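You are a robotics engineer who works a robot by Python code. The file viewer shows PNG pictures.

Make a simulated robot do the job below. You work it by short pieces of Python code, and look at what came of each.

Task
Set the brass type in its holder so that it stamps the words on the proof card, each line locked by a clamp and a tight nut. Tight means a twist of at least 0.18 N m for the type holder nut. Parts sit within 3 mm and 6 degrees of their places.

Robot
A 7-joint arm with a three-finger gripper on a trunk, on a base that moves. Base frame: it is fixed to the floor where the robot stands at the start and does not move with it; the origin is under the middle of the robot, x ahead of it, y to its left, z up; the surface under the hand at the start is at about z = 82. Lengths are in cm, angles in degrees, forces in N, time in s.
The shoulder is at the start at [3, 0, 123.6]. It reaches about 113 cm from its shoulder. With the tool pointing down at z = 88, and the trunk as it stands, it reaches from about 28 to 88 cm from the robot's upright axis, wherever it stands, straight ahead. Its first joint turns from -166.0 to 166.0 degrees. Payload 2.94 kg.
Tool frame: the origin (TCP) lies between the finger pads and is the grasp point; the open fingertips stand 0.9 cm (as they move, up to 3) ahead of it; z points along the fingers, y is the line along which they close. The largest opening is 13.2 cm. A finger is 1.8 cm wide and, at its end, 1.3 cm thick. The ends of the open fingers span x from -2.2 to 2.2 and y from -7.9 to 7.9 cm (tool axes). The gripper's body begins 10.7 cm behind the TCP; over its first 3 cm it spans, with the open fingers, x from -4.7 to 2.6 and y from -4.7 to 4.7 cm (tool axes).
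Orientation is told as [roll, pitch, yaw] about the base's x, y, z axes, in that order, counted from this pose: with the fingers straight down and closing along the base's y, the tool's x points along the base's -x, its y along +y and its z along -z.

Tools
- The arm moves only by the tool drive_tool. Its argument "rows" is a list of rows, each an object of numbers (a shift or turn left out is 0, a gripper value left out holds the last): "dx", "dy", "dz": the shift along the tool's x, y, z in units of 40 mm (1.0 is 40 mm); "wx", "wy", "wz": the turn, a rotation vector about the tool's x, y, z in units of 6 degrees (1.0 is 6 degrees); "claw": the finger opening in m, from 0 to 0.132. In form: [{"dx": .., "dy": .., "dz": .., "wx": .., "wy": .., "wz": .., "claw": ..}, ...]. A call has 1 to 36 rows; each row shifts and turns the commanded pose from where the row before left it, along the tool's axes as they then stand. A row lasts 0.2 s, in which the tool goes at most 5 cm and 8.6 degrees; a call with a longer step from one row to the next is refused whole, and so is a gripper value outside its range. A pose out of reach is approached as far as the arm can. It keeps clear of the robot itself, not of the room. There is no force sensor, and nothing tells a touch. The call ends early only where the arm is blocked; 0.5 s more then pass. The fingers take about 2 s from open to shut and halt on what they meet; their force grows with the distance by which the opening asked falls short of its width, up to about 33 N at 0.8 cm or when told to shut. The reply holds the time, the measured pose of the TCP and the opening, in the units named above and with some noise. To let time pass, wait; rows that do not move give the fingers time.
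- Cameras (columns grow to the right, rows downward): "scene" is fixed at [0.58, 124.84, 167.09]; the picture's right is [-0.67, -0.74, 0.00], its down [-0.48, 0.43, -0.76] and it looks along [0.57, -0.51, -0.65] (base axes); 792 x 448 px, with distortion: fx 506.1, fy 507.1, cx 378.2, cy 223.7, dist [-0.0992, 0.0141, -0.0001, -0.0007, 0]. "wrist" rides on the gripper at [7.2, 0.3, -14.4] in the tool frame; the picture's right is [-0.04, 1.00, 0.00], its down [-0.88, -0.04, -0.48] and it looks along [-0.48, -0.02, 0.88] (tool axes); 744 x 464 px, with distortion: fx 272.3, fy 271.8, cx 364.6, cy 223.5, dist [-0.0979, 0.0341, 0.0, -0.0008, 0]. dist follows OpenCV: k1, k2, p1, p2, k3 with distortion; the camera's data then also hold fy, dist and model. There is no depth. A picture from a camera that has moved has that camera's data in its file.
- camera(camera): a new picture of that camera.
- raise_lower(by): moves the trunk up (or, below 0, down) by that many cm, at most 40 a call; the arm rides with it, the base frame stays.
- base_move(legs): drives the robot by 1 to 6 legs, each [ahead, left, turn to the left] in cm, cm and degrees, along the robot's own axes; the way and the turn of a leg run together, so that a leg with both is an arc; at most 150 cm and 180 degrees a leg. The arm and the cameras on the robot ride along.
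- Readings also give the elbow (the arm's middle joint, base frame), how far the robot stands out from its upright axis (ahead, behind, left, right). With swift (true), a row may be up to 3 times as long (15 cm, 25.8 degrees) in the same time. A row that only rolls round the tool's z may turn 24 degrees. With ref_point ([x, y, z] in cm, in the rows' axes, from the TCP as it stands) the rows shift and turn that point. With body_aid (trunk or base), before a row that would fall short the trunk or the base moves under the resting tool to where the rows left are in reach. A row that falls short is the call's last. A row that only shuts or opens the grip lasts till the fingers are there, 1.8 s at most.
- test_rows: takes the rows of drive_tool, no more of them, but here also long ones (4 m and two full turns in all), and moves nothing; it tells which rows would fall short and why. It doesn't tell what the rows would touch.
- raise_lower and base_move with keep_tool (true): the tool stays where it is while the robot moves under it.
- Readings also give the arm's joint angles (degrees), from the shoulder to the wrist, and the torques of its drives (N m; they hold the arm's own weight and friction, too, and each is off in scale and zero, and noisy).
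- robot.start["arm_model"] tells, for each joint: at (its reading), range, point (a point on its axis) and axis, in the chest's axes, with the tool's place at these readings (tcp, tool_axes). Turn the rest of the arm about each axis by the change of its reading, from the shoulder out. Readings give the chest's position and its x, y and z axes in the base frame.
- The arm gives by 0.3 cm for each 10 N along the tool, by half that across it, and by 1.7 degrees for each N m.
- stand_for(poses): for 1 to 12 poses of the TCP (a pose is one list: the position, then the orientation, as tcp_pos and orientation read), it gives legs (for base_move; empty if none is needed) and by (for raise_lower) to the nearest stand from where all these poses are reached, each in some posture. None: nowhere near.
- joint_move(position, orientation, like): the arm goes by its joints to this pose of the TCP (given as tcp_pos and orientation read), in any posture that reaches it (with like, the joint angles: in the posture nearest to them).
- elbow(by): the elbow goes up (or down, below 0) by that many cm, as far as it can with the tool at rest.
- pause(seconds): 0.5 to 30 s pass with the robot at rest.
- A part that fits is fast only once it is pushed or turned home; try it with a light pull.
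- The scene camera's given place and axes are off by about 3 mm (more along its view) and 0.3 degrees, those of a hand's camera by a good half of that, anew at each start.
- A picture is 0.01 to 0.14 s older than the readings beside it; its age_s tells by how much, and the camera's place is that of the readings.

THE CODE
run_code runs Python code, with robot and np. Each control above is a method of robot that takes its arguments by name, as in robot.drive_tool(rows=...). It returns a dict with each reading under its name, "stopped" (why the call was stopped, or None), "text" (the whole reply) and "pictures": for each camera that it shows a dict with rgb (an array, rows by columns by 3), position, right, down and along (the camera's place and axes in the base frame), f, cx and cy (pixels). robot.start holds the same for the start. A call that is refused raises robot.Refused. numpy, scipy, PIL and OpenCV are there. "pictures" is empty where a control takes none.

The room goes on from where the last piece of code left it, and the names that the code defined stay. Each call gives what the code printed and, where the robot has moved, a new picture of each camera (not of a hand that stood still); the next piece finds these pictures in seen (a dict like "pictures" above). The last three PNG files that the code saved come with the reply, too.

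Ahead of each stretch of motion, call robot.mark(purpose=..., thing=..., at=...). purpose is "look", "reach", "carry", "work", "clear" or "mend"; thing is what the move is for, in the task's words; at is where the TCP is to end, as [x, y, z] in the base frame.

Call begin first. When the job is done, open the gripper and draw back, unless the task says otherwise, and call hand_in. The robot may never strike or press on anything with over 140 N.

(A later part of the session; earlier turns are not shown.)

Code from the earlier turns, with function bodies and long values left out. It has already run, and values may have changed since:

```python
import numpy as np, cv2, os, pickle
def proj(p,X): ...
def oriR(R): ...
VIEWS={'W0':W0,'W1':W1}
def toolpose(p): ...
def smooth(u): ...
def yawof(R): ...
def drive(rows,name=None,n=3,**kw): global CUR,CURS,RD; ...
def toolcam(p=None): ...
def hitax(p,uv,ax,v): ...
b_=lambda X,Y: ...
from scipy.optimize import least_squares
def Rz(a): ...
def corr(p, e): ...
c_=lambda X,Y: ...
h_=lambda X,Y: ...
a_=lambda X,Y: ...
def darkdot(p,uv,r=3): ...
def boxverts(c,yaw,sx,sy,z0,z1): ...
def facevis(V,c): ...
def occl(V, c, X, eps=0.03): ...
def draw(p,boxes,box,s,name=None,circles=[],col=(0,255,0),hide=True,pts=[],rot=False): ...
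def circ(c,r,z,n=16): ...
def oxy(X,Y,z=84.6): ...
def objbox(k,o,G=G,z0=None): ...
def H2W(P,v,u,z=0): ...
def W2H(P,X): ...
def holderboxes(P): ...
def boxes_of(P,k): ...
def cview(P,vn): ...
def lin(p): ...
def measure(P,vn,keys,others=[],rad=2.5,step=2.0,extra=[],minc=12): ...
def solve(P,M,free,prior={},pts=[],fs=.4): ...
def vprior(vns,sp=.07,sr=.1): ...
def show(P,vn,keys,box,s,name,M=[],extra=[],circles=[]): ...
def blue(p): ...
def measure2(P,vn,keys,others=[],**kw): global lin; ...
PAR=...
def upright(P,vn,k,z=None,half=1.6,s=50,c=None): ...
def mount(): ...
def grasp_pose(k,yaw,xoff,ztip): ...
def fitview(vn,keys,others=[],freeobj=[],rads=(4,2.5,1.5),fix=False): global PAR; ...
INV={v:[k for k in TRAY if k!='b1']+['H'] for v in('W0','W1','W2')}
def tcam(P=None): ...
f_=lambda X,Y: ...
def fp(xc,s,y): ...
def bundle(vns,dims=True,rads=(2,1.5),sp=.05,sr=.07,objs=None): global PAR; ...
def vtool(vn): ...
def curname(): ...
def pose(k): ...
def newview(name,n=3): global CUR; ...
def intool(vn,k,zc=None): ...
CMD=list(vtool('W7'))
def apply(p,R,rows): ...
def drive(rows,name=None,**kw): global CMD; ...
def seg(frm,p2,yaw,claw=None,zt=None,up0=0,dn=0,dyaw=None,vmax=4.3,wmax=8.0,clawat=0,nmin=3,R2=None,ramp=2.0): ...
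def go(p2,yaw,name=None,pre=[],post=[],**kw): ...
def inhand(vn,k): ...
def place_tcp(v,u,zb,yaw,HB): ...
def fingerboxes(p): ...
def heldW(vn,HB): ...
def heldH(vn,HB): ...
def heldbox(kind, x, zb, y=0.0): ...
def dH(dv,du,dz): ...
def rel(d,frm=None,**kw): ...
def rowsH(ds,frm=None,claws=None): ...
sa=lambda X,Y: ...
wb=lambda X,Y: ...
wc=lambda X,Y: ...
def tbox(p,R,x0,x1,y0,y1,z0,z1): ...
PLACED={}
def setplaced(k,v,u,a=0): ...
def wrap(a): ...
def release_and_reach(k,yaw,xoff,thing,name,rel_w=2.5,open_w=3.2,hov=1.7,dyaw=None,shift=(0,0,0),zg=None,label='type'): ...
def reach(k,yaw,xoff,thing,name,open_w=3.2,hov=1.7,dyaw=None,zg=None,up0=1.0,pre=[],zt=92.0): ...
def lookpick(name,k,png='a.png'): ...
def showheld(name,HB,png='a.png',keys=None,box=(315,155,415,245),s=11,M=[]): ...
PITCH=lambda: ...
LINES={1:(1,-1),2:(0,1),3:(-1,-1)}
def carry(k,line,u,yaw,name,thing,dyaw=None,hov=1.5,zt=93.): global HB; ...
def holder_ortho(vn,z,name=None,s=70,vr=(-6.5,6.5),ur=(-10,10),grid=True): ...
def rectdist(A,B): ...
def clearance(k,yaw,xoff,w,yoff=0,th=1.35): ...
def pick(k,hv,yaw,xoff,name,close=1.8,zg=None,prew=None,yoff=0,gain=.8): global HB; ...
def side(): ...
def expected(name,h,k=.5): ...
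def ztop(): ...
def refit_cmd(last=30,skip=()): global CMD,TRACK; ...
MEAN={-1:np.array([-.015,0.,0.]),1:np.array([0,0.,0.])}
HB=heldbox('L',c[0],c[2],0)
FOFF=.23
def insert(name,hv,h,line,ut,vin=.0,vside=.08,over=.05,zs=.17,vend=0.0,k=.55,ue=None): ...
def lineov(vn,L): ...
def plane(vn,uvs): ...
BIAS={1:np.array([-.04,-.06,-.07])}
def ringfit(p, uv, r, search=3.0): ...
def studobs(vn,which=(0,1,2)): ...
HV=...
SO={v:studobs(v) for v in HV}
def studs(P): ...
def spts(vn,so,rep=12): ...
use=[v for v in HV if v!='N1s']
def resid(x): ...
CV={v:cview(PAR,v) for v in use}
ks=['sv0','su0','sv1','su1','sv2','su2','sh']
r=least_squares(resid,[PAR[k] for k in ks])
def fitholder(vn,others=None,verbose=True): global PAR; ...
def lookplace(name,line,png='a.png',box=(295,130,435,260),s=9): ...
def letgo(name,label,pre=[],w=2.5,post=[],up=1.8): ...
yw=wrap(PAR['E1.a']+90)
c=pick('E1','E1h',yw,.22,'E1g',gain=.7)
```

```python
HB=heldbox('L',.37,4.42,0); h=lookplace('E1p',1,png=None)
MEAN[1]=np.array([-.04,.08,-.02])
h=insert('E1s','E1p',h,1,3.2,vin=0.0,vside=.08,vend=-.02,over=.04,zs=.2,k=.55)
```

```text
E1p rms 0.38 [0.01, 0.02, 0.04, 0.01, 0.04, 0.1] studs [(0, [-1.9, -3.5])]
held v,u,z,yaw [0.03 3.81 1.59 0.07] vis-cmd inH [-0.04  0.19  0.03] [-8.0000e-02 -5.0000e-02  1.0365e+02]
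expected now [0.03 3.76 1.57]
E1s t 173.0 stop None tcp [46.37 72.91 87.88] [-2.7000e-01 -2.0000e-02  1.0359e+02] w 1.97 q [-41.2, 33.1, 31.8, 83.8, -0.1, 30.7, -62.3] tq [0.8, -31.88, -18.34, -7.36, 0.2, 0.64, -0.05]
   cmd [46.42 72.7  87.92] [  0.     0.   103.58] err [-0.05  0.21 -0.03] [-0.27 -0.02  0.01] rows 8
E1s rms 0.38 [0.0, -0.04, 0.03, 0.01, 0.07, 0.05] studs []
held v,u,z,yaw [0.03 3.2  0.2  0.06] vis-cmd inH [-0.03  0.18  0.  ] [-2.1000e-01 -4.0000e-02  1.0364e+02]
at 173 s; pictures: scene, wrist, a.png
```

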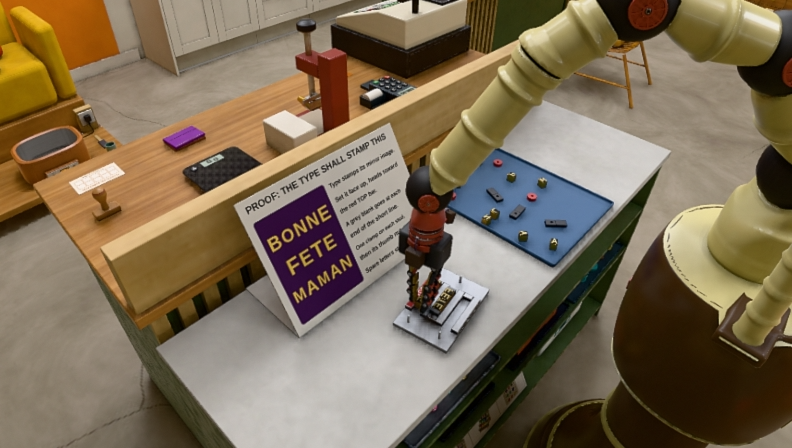

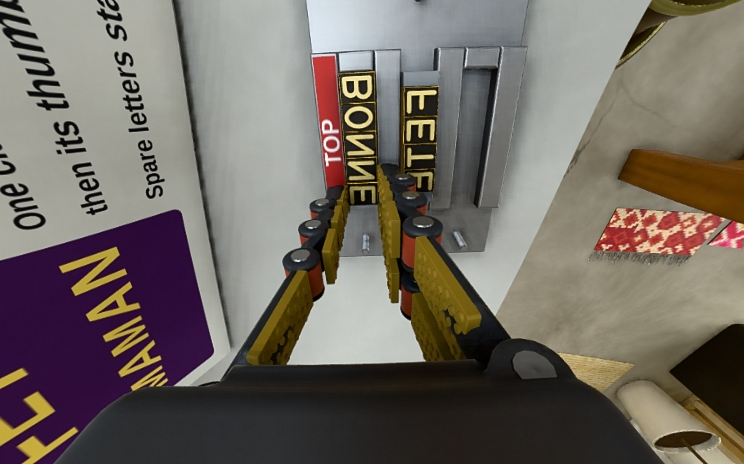

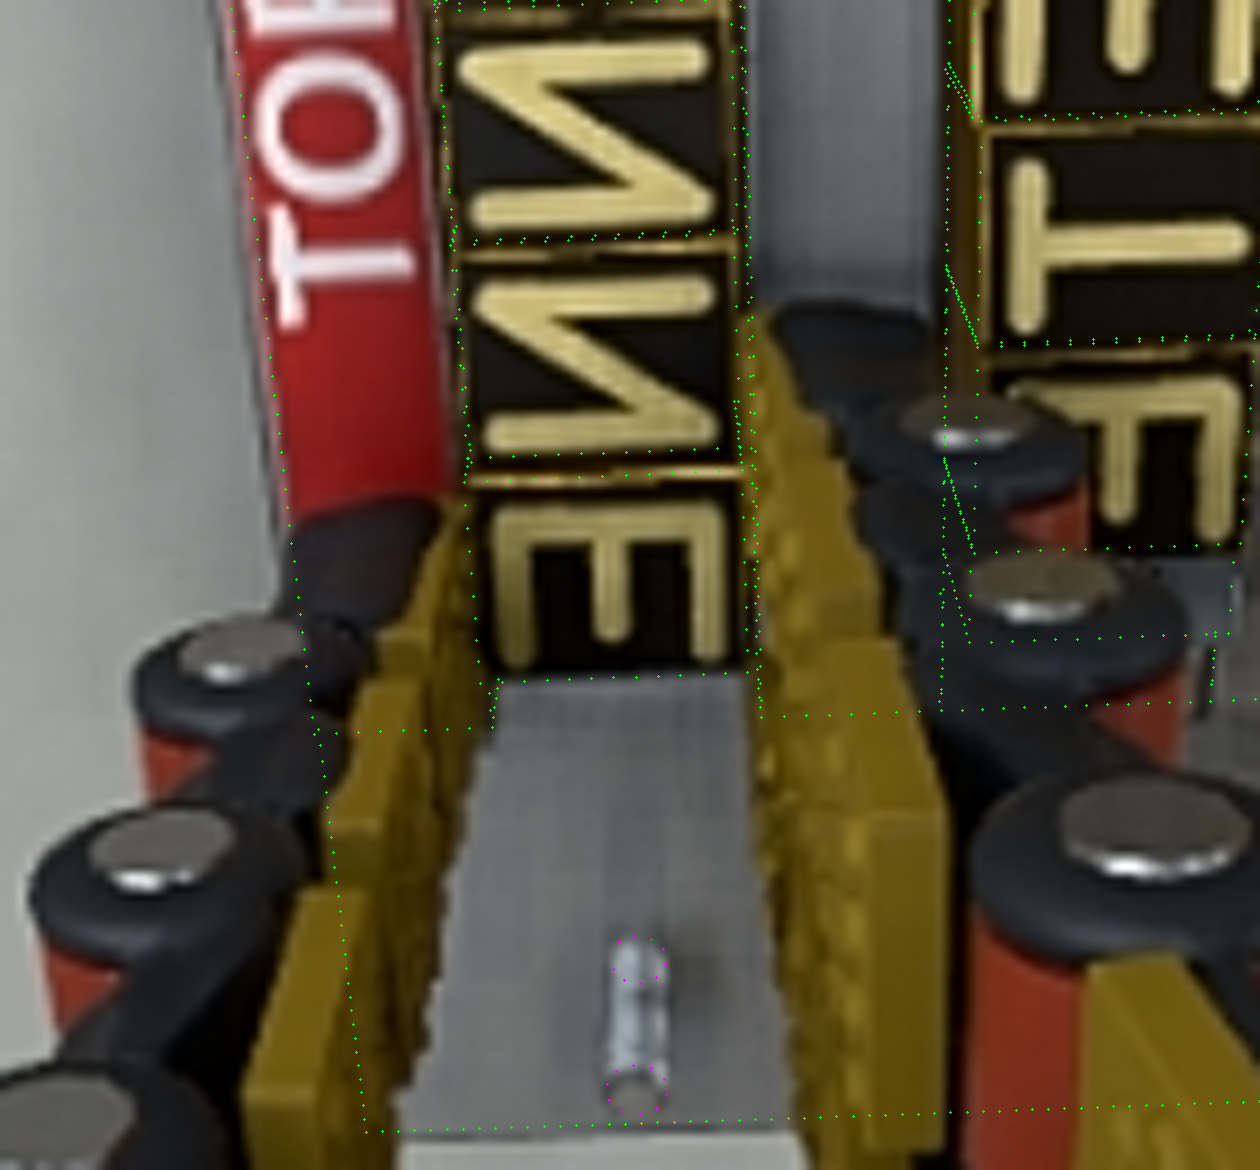

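```python
setplaced('E1',PITCH()+.03,3.18)
letgo('E1r','brass type E',pre=rowsH([(0,0,-.2)]),w=2.38)
holder_ortho('E1r',ztop(),'b.png',s=100,vr=(-2,6),ur=(-6,6))
print(clearance('M1',PAR['M1.a']+90,.2,2.9))
reach('M1',PAR['M1.a']+90,.15,'brass type M','M1h',open_w=2.9)
lookpick('M1h','M1')
```

```text
E1rd t 173.5 stop None tcp [46.36 72.9  87.82] [-2.3000e-01 -9.0000e-02  1.0366e+02] w 1.97 q [-41.2, 34.1, 30.4, 84.7, -0.1, 30.3, -62.3] tq [0.74, -31.31, -17.95, -6.43, 0.04, 0.58, 0.0]
   cmd [46.42 72.7  87.72] [  0.     0.   103.58] err [-0.07  0.21  0.11] [-0.23 -0.09  0.07] rows 1
E1r t 174.9 stop None tcp [46.3  72.87 89.35] [-2.2000e-01 -4.0000e-02  1.0355e+02] w 2.41 q [-41.2, 32.6, 29.8, 85.3, -0.1, 31.8, -62.3] tq [0.17, -31.65, -19.7, -8.36, 0.17, 0.14, 0.0]
   cmd [46.42 72.7  89.52] [  0.     0.   103.58] err [-0.12  0.18 -0.17] [-0.22 -0.04 -0.03] rows 5
E1r rms 0.4 [0.04, 0.07, 0.05, 0.04, 0.01, 0.06] studs [(0, [-1.0, -2.4])]
[(np.float64(4.21), 'single', 'P'), (np.float64(7.14), 'pair', 'P')]
M1h t 179.5 stop None tcp [54.36 16.29 88.48] [6.000e-02 4.000e-02 7.197e+01] w 2.89 q [17.8, 28.5, 33.7, 90.0, 0.0, 27.6, -89.8] tq [-0.04, -29.4, -18.77, -7.57, 0.08, -0.02, 0.02]
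   cmd [54.38 16.06 88.58] [ 0.    0.   71.87] err [-0.02  0.24 -0.1 ] [0.06 0.04 0.1 ] rows 16
M1h rms 0.24 269.0 {'M1h/0': -0.03, 'M1h/1': -0.01, 'M1h/2': 0.04, 'M1h/3': 0.01, 'M1h/4': 0.05, 'M1h/5': -0.05}
M1h rms 0.24 42.0 {'M1.x': 54.33, 'M1.y': 15.96, 'M1.a': -17.58}
vis tcp [54.32 16.28 88.53] [1.200e-01 5.000e-02 7.192e+01] vis-cmd [-0.06  0.22 -0.05] in tool (array([ 0.3 , -0.11,  3.88]), np.float64(179.5))
at 180 s; pictures: scene, wrist, b.png, a.png
```

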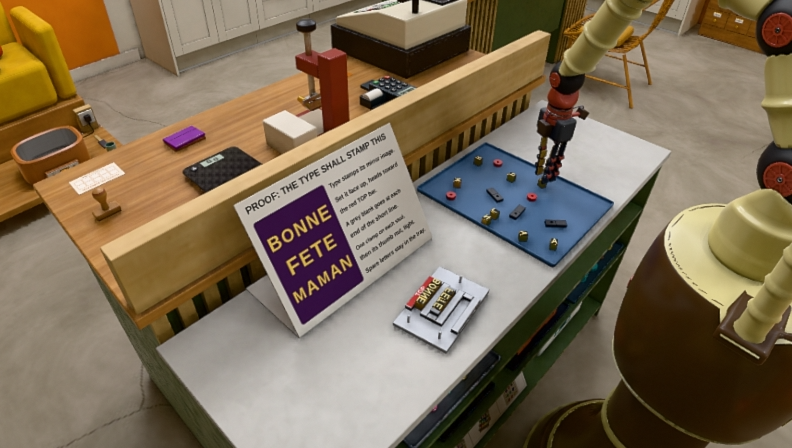

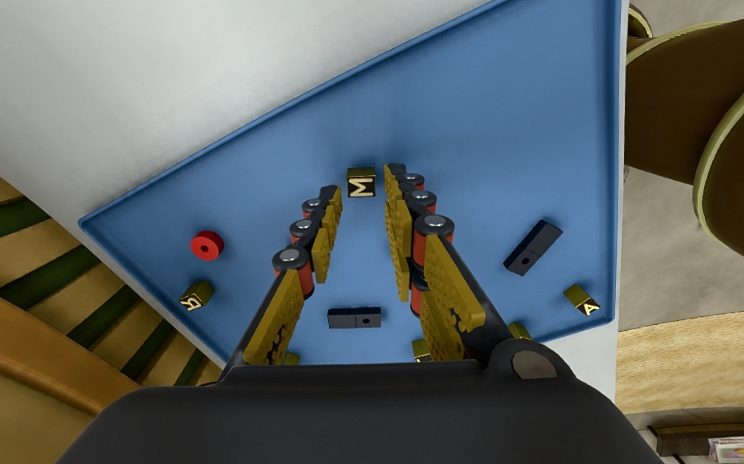

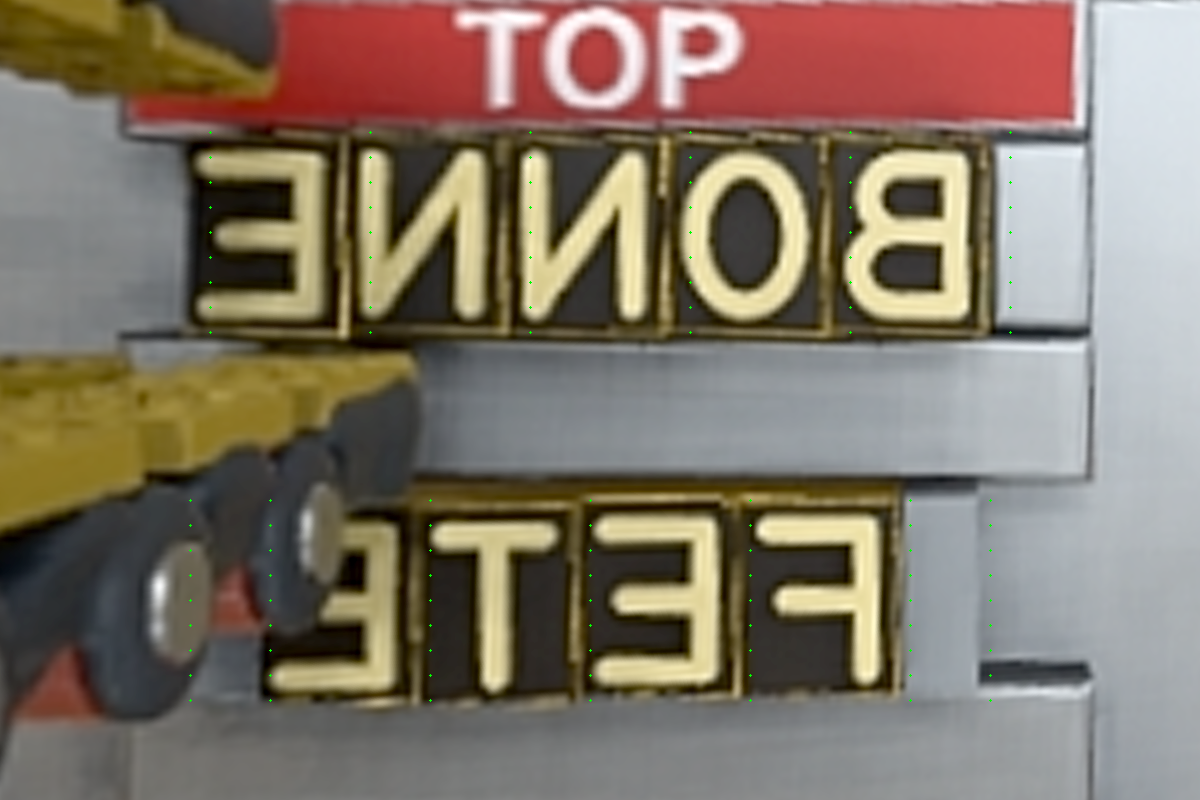

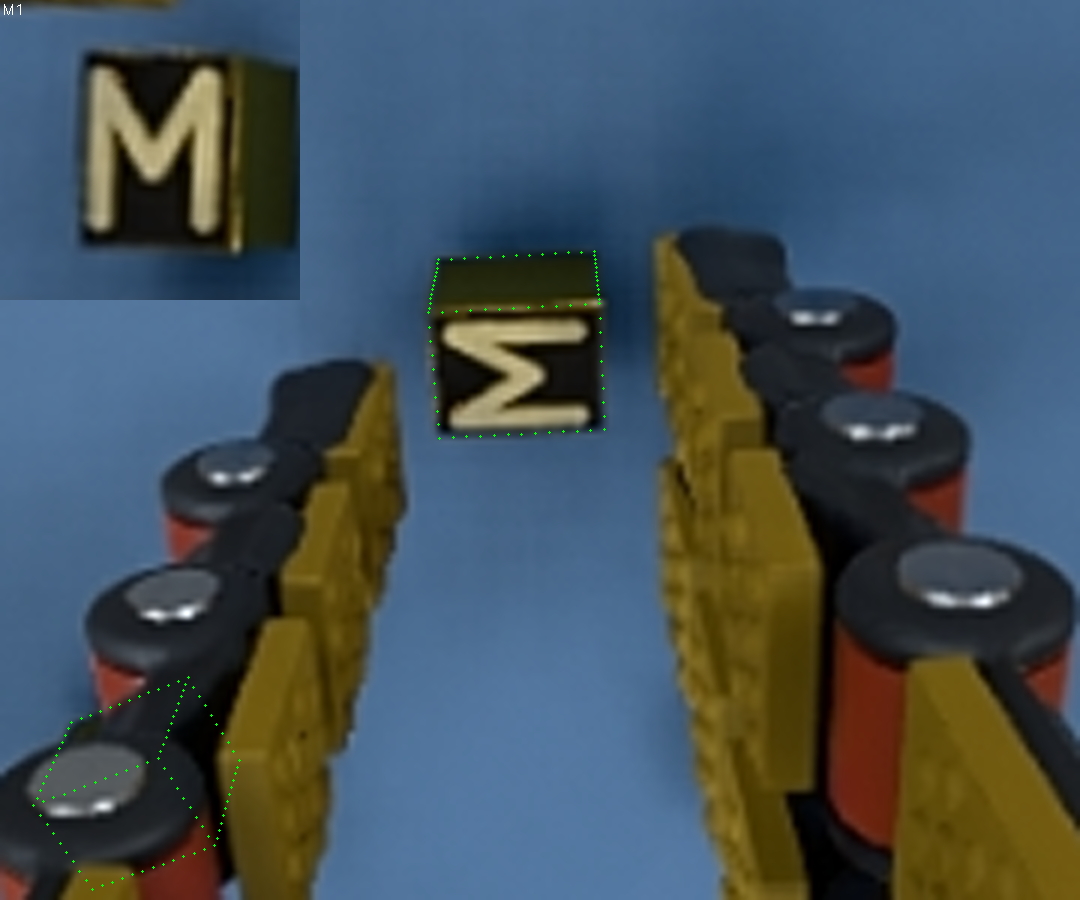

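```python
_so=studobs
def studobs(vn,which=(0,1,2)):
    q=cview(PAR,vn); out=[]
    for i,c,s,d in _so(vn,which):
        e=studs(PAR)[i]+[0,0,PAR['sh']]-q['position']
        if np.degrees(np.arctan2(np.hypot(*e[:2]),-e[2]))<27 and s>.5: out.append((i,c,s,d))
    return out
for v in ['E1p','E1s','E1r']: fitholder(v)
for e in refit_cmd(last=9): print(e)
c=pick('M1','M1h',PAR['M1.a']+90,.15,'M1g',gain=.7)
os.replace('a.png','b.png')
assert 1.9<RD['gripper_width']<2.1 and abs(c[0]-.15)<.3
BIAS[1]=np.array([-.04,0,-.02]); MEAN[1]=np.array([-.04,0,-.02])
h=carry('M1',3,-2.85,PAR['H.a']+90,'M1p','brass type M',hov=1.55)
```

```text
E1p rms 0.38 [0.01, 0.02, 0.04, 0.01, 0.04, 0.1] studs []
E1s rms 0.38 [0.0, -0.06, 0.03, -0.02, 0.06, 0.07] studs []
E1r rms 0.39 [0.1, -0.01, 0.09, 0.02, 0.03, 0.06] studs []
cmd shift [-0.02  0.13 -0.03] [-0.01 -0.03  0.05]
('N1r', [0.05, -0.07, -0.05])
('E1h', [0.02, 0.02, -0.03])
('E1g', [0.08, -0.13, 0.08])
('E1p', [-0.04, 0.04, 0.06])
('E1s', [-0.04, 0.01, 0.02])
('E1r', [0.0, 0.04, -0.05])
('M1h', [-0.07, 0.08, -0.03])
delta [ 0.03 -0.15 -1.66]
M1g t 181.5 stop None tcp [54.52 16.12 87.08] [ 2.800e-01 -3.000e-02  7.246e+01] w 2.01 q [18.0, 30.3, 34.0, 88.8, 0.1, 26.9, -90.6] tq [-0.05, -29.48, -18.82, -7.3, 0.12, 0.11, 0.02]
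   cmd [54.42 16.05 86.91] [ 0.    0.   72.42] err [0.09 0.07 0.18] [ 0.28 -0.03  0.04] rows 5
M1g rms 0.24 259.0 {'M1g/0': -0.03, 'M1g/1': -0.08, 'M1g/2': -0.05, 'M1g/3': -0.08, 'M1g/4': 0.05, 'M1g/5': -0.03}
vis tcp [54.48 16.01 87.02] [3.000e-01 6.000e-02 7.243e+01] vis-cmd [ 0.05 -0.03  0.11] in tool (if not shifted) (array([0.09, 0.11, 2.37]), np.float64(-180.0))
in hand [0.09 0.1  4.47]
M1p t 185.7 stop None tcp [40.79 64.87 89.4 ] [9.0000e-02 3.2000e-01 1.0368e+02] w 2.01 q [-38.6, 22.9, 35.4, 98.2, -0.6, 23.4, -64.5] tq [0.22, -27.48, -17.75, -6.41, 0.14, 0.16, -0.05]
   cmd [40.71 64.99 89.33] [  0.     0.   103.58] err [ 0.08 -0.11  0.07] [0.09 0.32 0.1 ] rows 15
M1p rms 0.33 [0.01, -0.01, 0.02, -0.07, 0.0, -0.03] studs [(1, [0.0, -0.0])]
held v,u,z,yaw [ 0.09 -3.04  1.64  0.06] vis-cmd inH [ 0.06 -0.15  0.07] [  0.11   0.4  103.65]
at 186 s; pictures: scene, wrist, b.png, a.png
```

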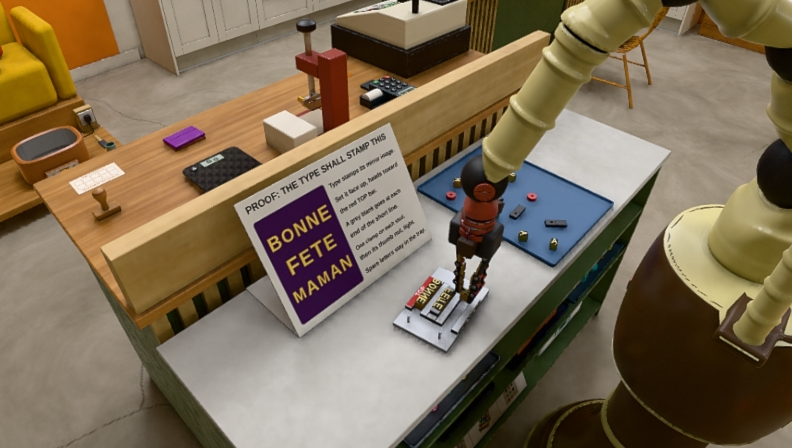

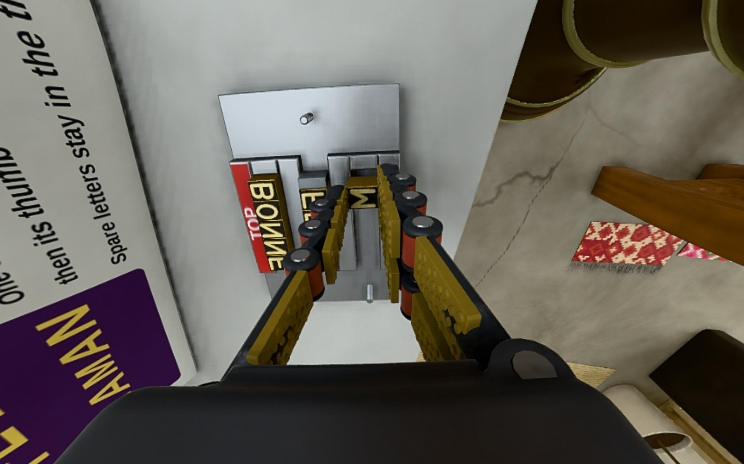

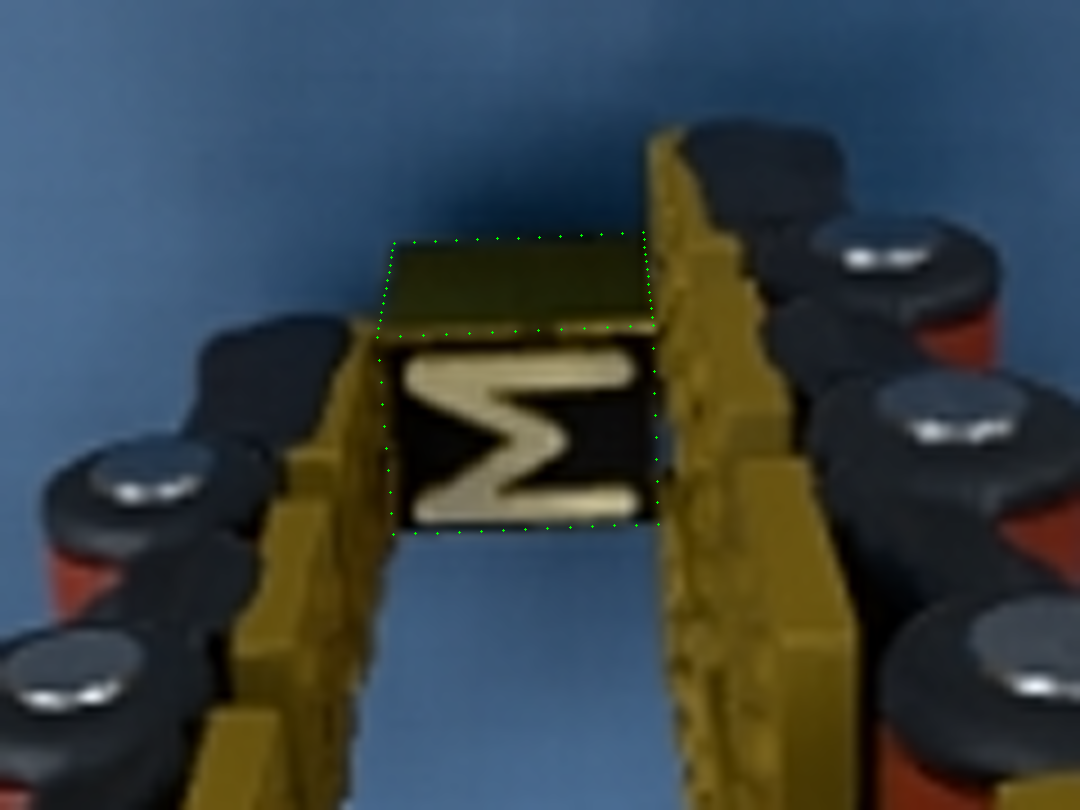

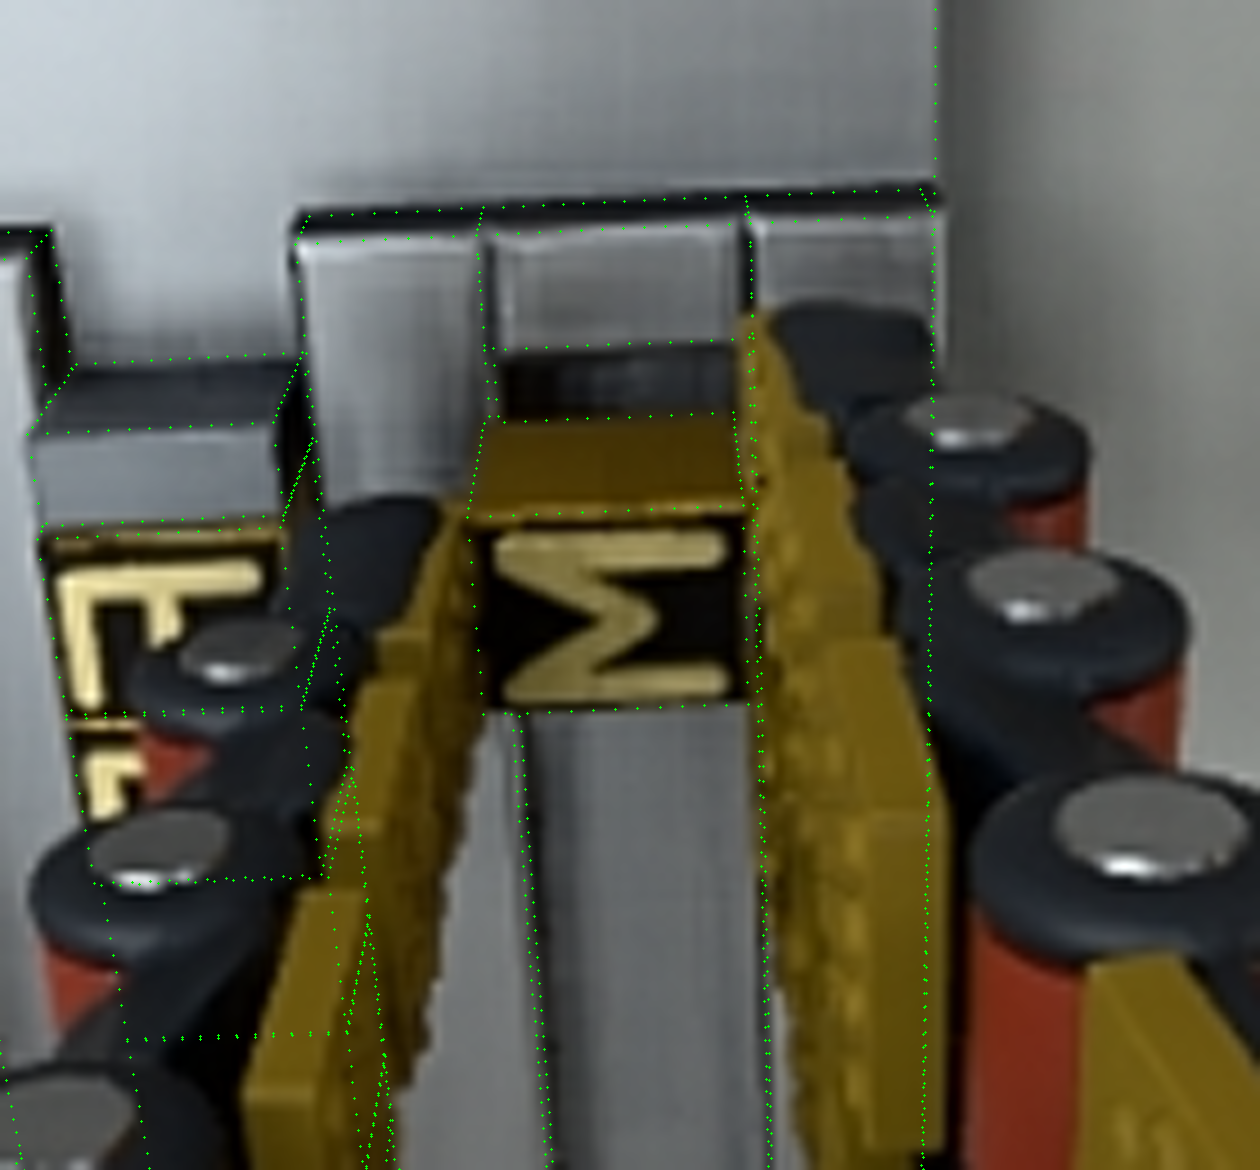

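```python
MEAN[1]=np.array([-.01,-.05,0])
h=insert('M1s','M1p',h,3,-3.26,vin=0.015,vside=.01,vend=0,over=.04,zs=.2,k=.65)
```

```text
expected now [ 0.06 -3.    1.61]
M1s t 188.0 stop None tcp [40.79 64.67 88.02] [2.0000e-02 9.0000e-02 1.0373e+02] w 2.01 q [-38.4, 23.9, 36.1, 97.9, -0.4, 21.7, -65.0] tq [1.46, -26.83, -16.15, -4.5, 0.07, 0.61, -0.06]
   cmd [40.72 64.68 87.92] [  0.     0.   103.58] err [ 0.07 -0.01  0.1 ] [0.02 0.09 0.15] rows 8
M1s rms 0.35 [-0.06, -0.08, 0.03, -0.13, 0.01, -0.03] studs [(1, [-0.0, -0.1])]
held v,u,z,yaw [-0.04 -3.29  0.27  0.12] vis-cmd inH [-0.02 -0.12  0.12] [5.000e-02 2.100e-01 1.037e+02]
at 188 s; pictures: scene, wrist, a.png
```

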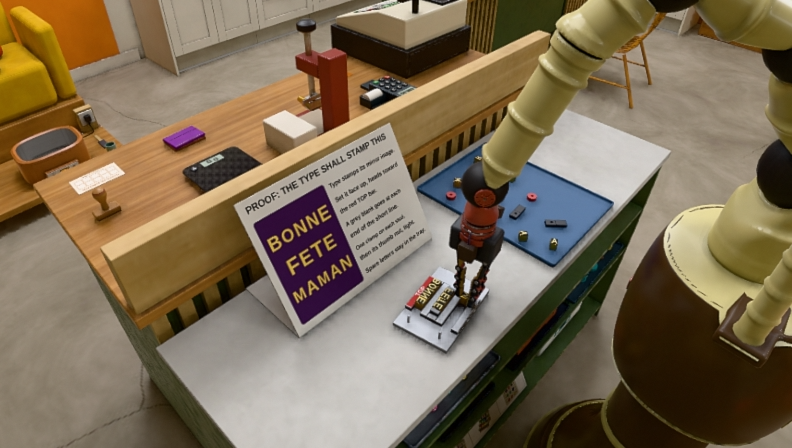

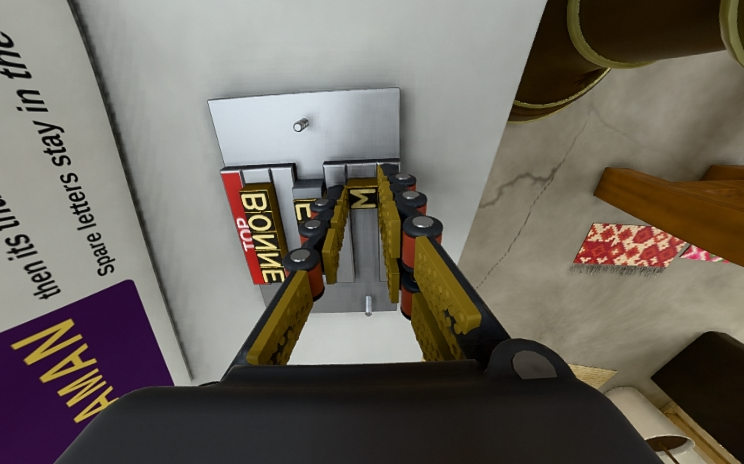

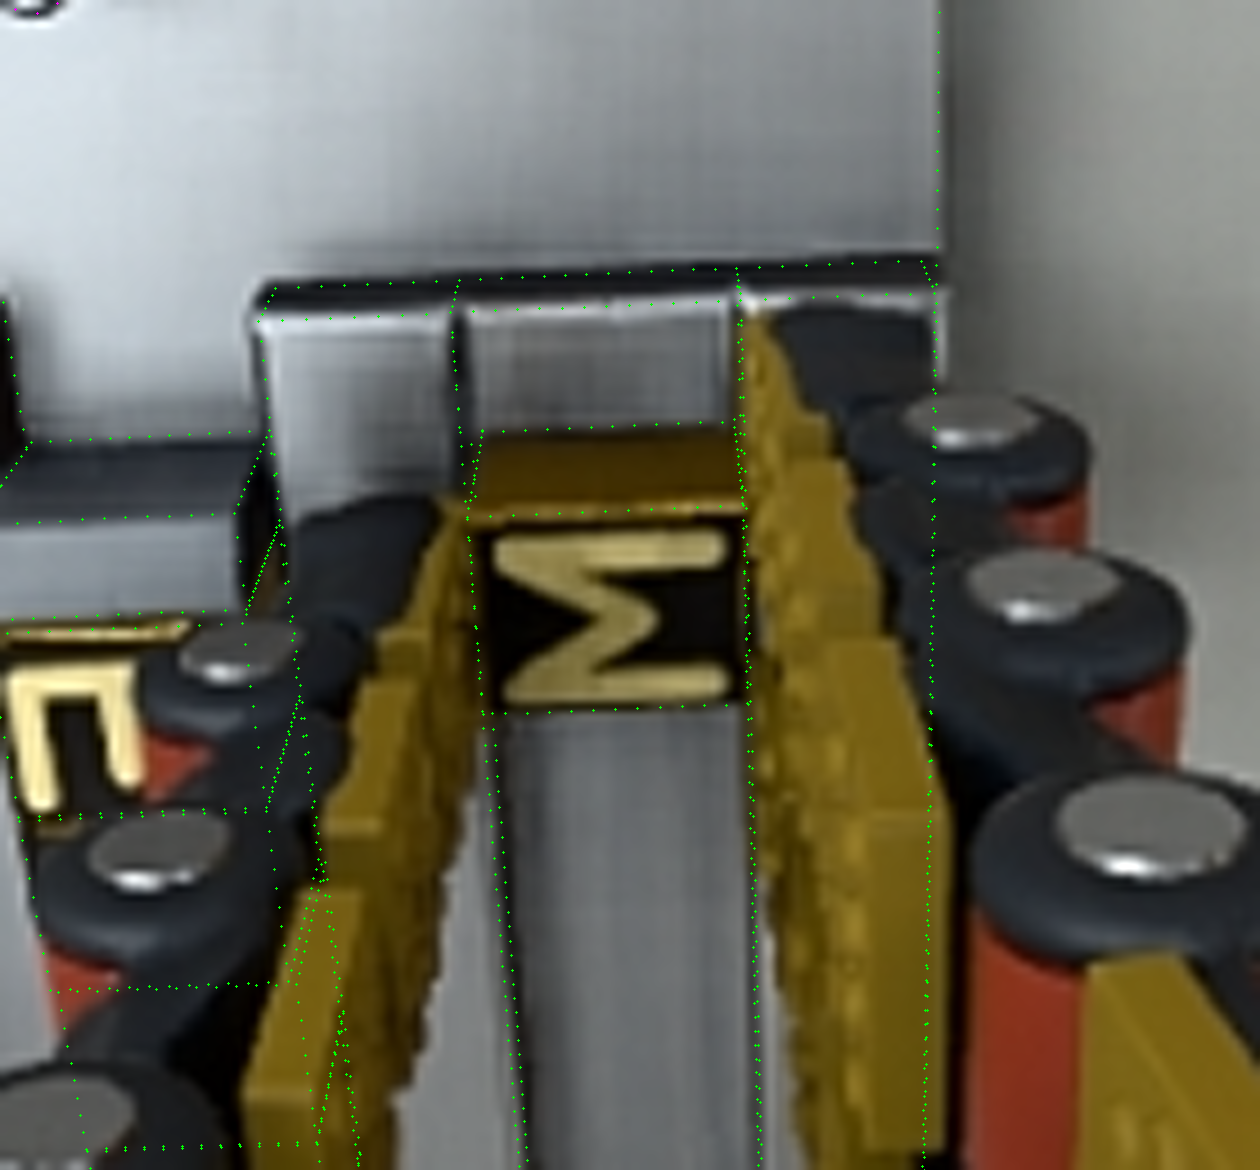

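```python
setplaced('M1',-PITCH()+.0,-3.26)
letgo('M1r','brass type M',pre=rowsH([(.05,.01,-.12),(0,0,-.13)]),w=2.4)
holder_ortho('M1r',ztop(),'b.png',s=100,vr=(-6,2),ur=(-6,6))
reach('A1',PAR['A1.a']+90,.22,'brass type A','A1h',open_w=2.9)
lookpick('A1h','A1')
```

```text
M1rd t 188.7 stop None tcp [40.8  64.63 87.78] [-6.0000e-02  1.3000e-01  1.0361e+02] w 2.01 q [-38.3, 24.2, 36.2, 97.7, -0.3, 21.6, -65.1] tq [1.11, -26.4, -16.53, -4.97, -0.13, 0.47, 0.04]
   cmd [40.77 64.7  87.67] [  0.     0.   103.58] err [ 0.04 -0.07  0.11] [-0.06  0.13  0.03] rows 2
M1r t 190.4 stop None tcp [40.9  64.51 89.51] [-6.0000e-02  1.8000e-01  1.0361e+02] w 2.38 q [-38.3, 22.5, 35.5, 98.5, -0.3, 23.2, -65.0] tq [0.08, -25.92, -17.56, -6.45, 0.2, 0.13, 0.01]
   cmd [40.77 64.7  89.47] [  0.     0.   103.58] err [ 0.14 -0.2   0.04] [-0.06  0.18  0.03] rows 5
M1r rms 0.34 [-0.11, 0.04, 0.02, -0.06, 0.04, 0.02] studs [(1, [0.1, 0.1])]
A1h t 193.3 stop None tcp [38.14 35.05 88.72] [-0.11  0.14 32.77] w 2.9 q [-2.7, 10.9, 43.4, 114.9, -0.5, 10.6, -29.6] tq [-0.12, -20.3, -14.07, -3.15, 0.23, 0.01, -0.05]
   cmd [38.27 35.19 88.58] [ 0.   0.  32.8] err [-0.13 -0.14  0.14] [-0.11  0.14 -0.03] rows 12
A1h rms 0.2 337.0 {'A1h/0': 0.02, 'A1h/1': -0.02, 'A1h/2': -0.06, 'A1h/3': 0.01, 'A1h/4': 0.04, 'A1h/5': -0.02}
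A1h rms 0.19 41.0 {'A1.x': 38.04, 'A1.y': 35.07, 'A1.a': -57.06}
vis tcp [38.15 35.03 88.66] [-0.08  0.16 32.75] vis-cmd [-0.12 -0.17  0.08] in tool (array([0.06, 0.1 , 4.01]), np.float64(179.8))
at 193 s; pictures: scene, wrist, b.png, a.png
```

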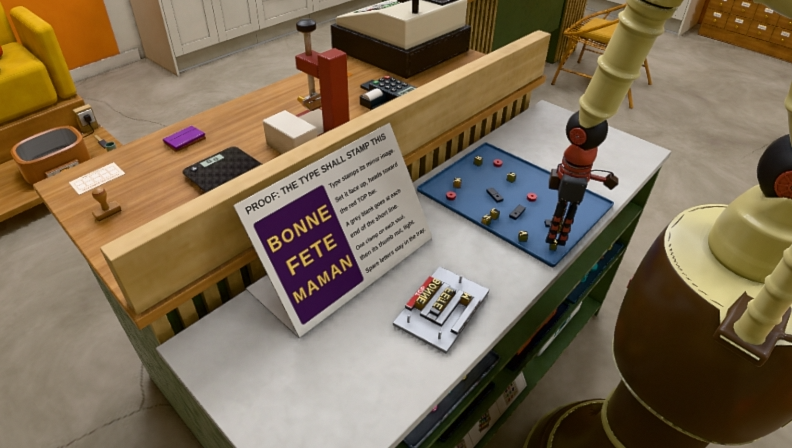

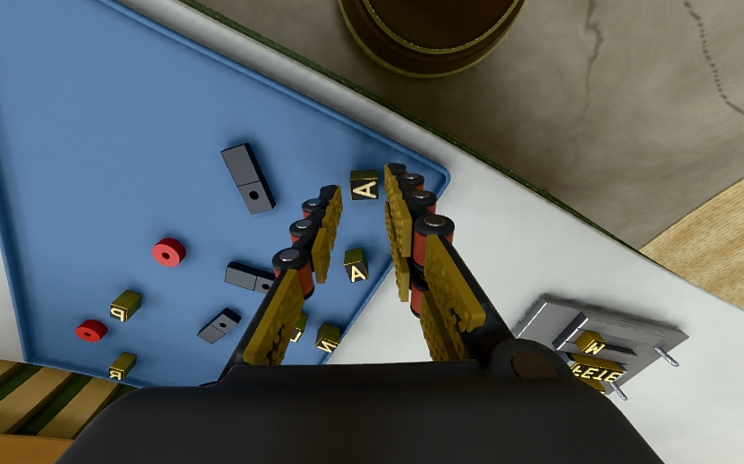

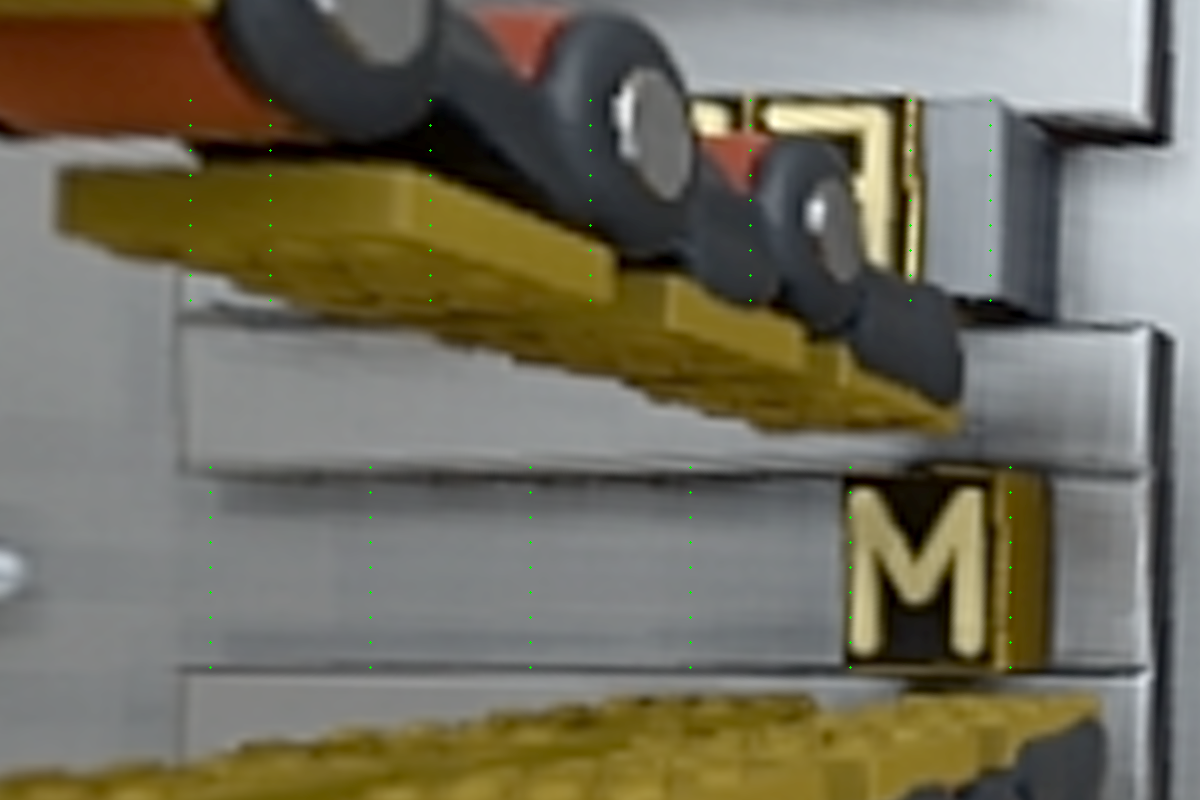

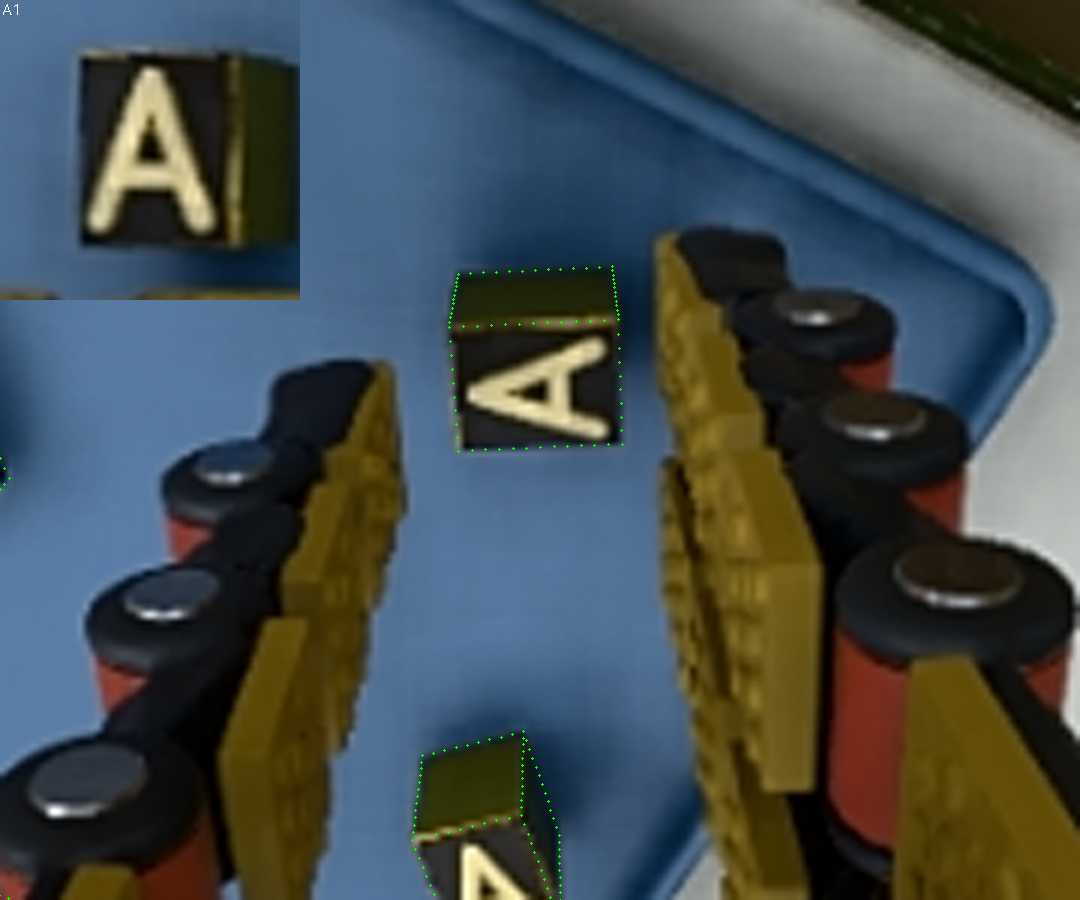

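```python
setplaced('M1',-PITCH()-.04,-3.24)
c=pick('A1','A1h',PAR['A1.a']+90,.24,'A1g',gain=.7)
os.replace('a.png','b.png')
assert 1.9<RD['gripper_width']<2.1 and abs(c[0]-.24)<.2
BIAS[1]=np.array([.04,-.13,.06]); MEAN[1]=np.array([.0,-.13,.06])
h=carry('A1',3,-1.2,PAR['H.a']+90,'A1p','brass type A',hov=1.55)
```

```text
delta [ 0.06  0.12 -1.75]
A1g t 195.1 stop None tcp [38.14 35.11 86.78] [-0.23  0.25 32.77] w 2.0 q [-3.1, 13.9, 43.4, 114.1, -1.4, 8.4, -28.4] tq [-0.05, -21.07, -14.06, -2.84, 0.11, 0.0, 0.05]
   cmd [38.33 35.32 86.83] [ 0.    0.   32.94] err [-0.19 -0.2  -0.05] [-0.23  0.25 -0.17] rows 5
A1g rms 0.2 363.0 {'A1g/0': 0.06, 'A1g/1': 0.06, 'A1g/2': 0.05, 'A1g/3': 0.08, 'A1g/4': -0.02, 'A1g/5': 0.03}
vis tcp [38.21 35.19 86.84] [-0.17  0.19 32.8 ] vis-cmd [-0.12 -0.12  0.01] in tool (if not shifted) (array([ 0.2 , -0.01,  2.2 ]), np.float64(179.9))
in hand [ 0.19 -0.    4.29]
A1p t 198.0 stop None tcp [40.21 66.82 89.18] [-6.0000e-02  1.4000e-01  1.0358e+02] w 2.0 q [-40.7, 23.7, 35.0, 97.3, -0.5, 23.6, -62.6] tq [0.34, -27.8, -17.62, -6.27, 0.23, 0.0, -0.05]
   cmd [40.22 66.82 89.08] [  0.     0.   103.58] err [-0.01  0.    0.1 ] [-0.06  0.14 -0.  ] rows 12
A1p rms 0.37 [-0.03, -0.08, -0.02, -0.11, 0.01, 0.04] studs [(1, [0.1, -0.1])]
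held v,u,z,yaw [-0.08 -1.18  1.56  0.03] vis-cmd inH [-0.07 -0.09  0.07] [-2.0000e-02  2.4000e-01  1.0362e+02]
at 198 s; pictures: scene, wrist, b.png, a.png
```

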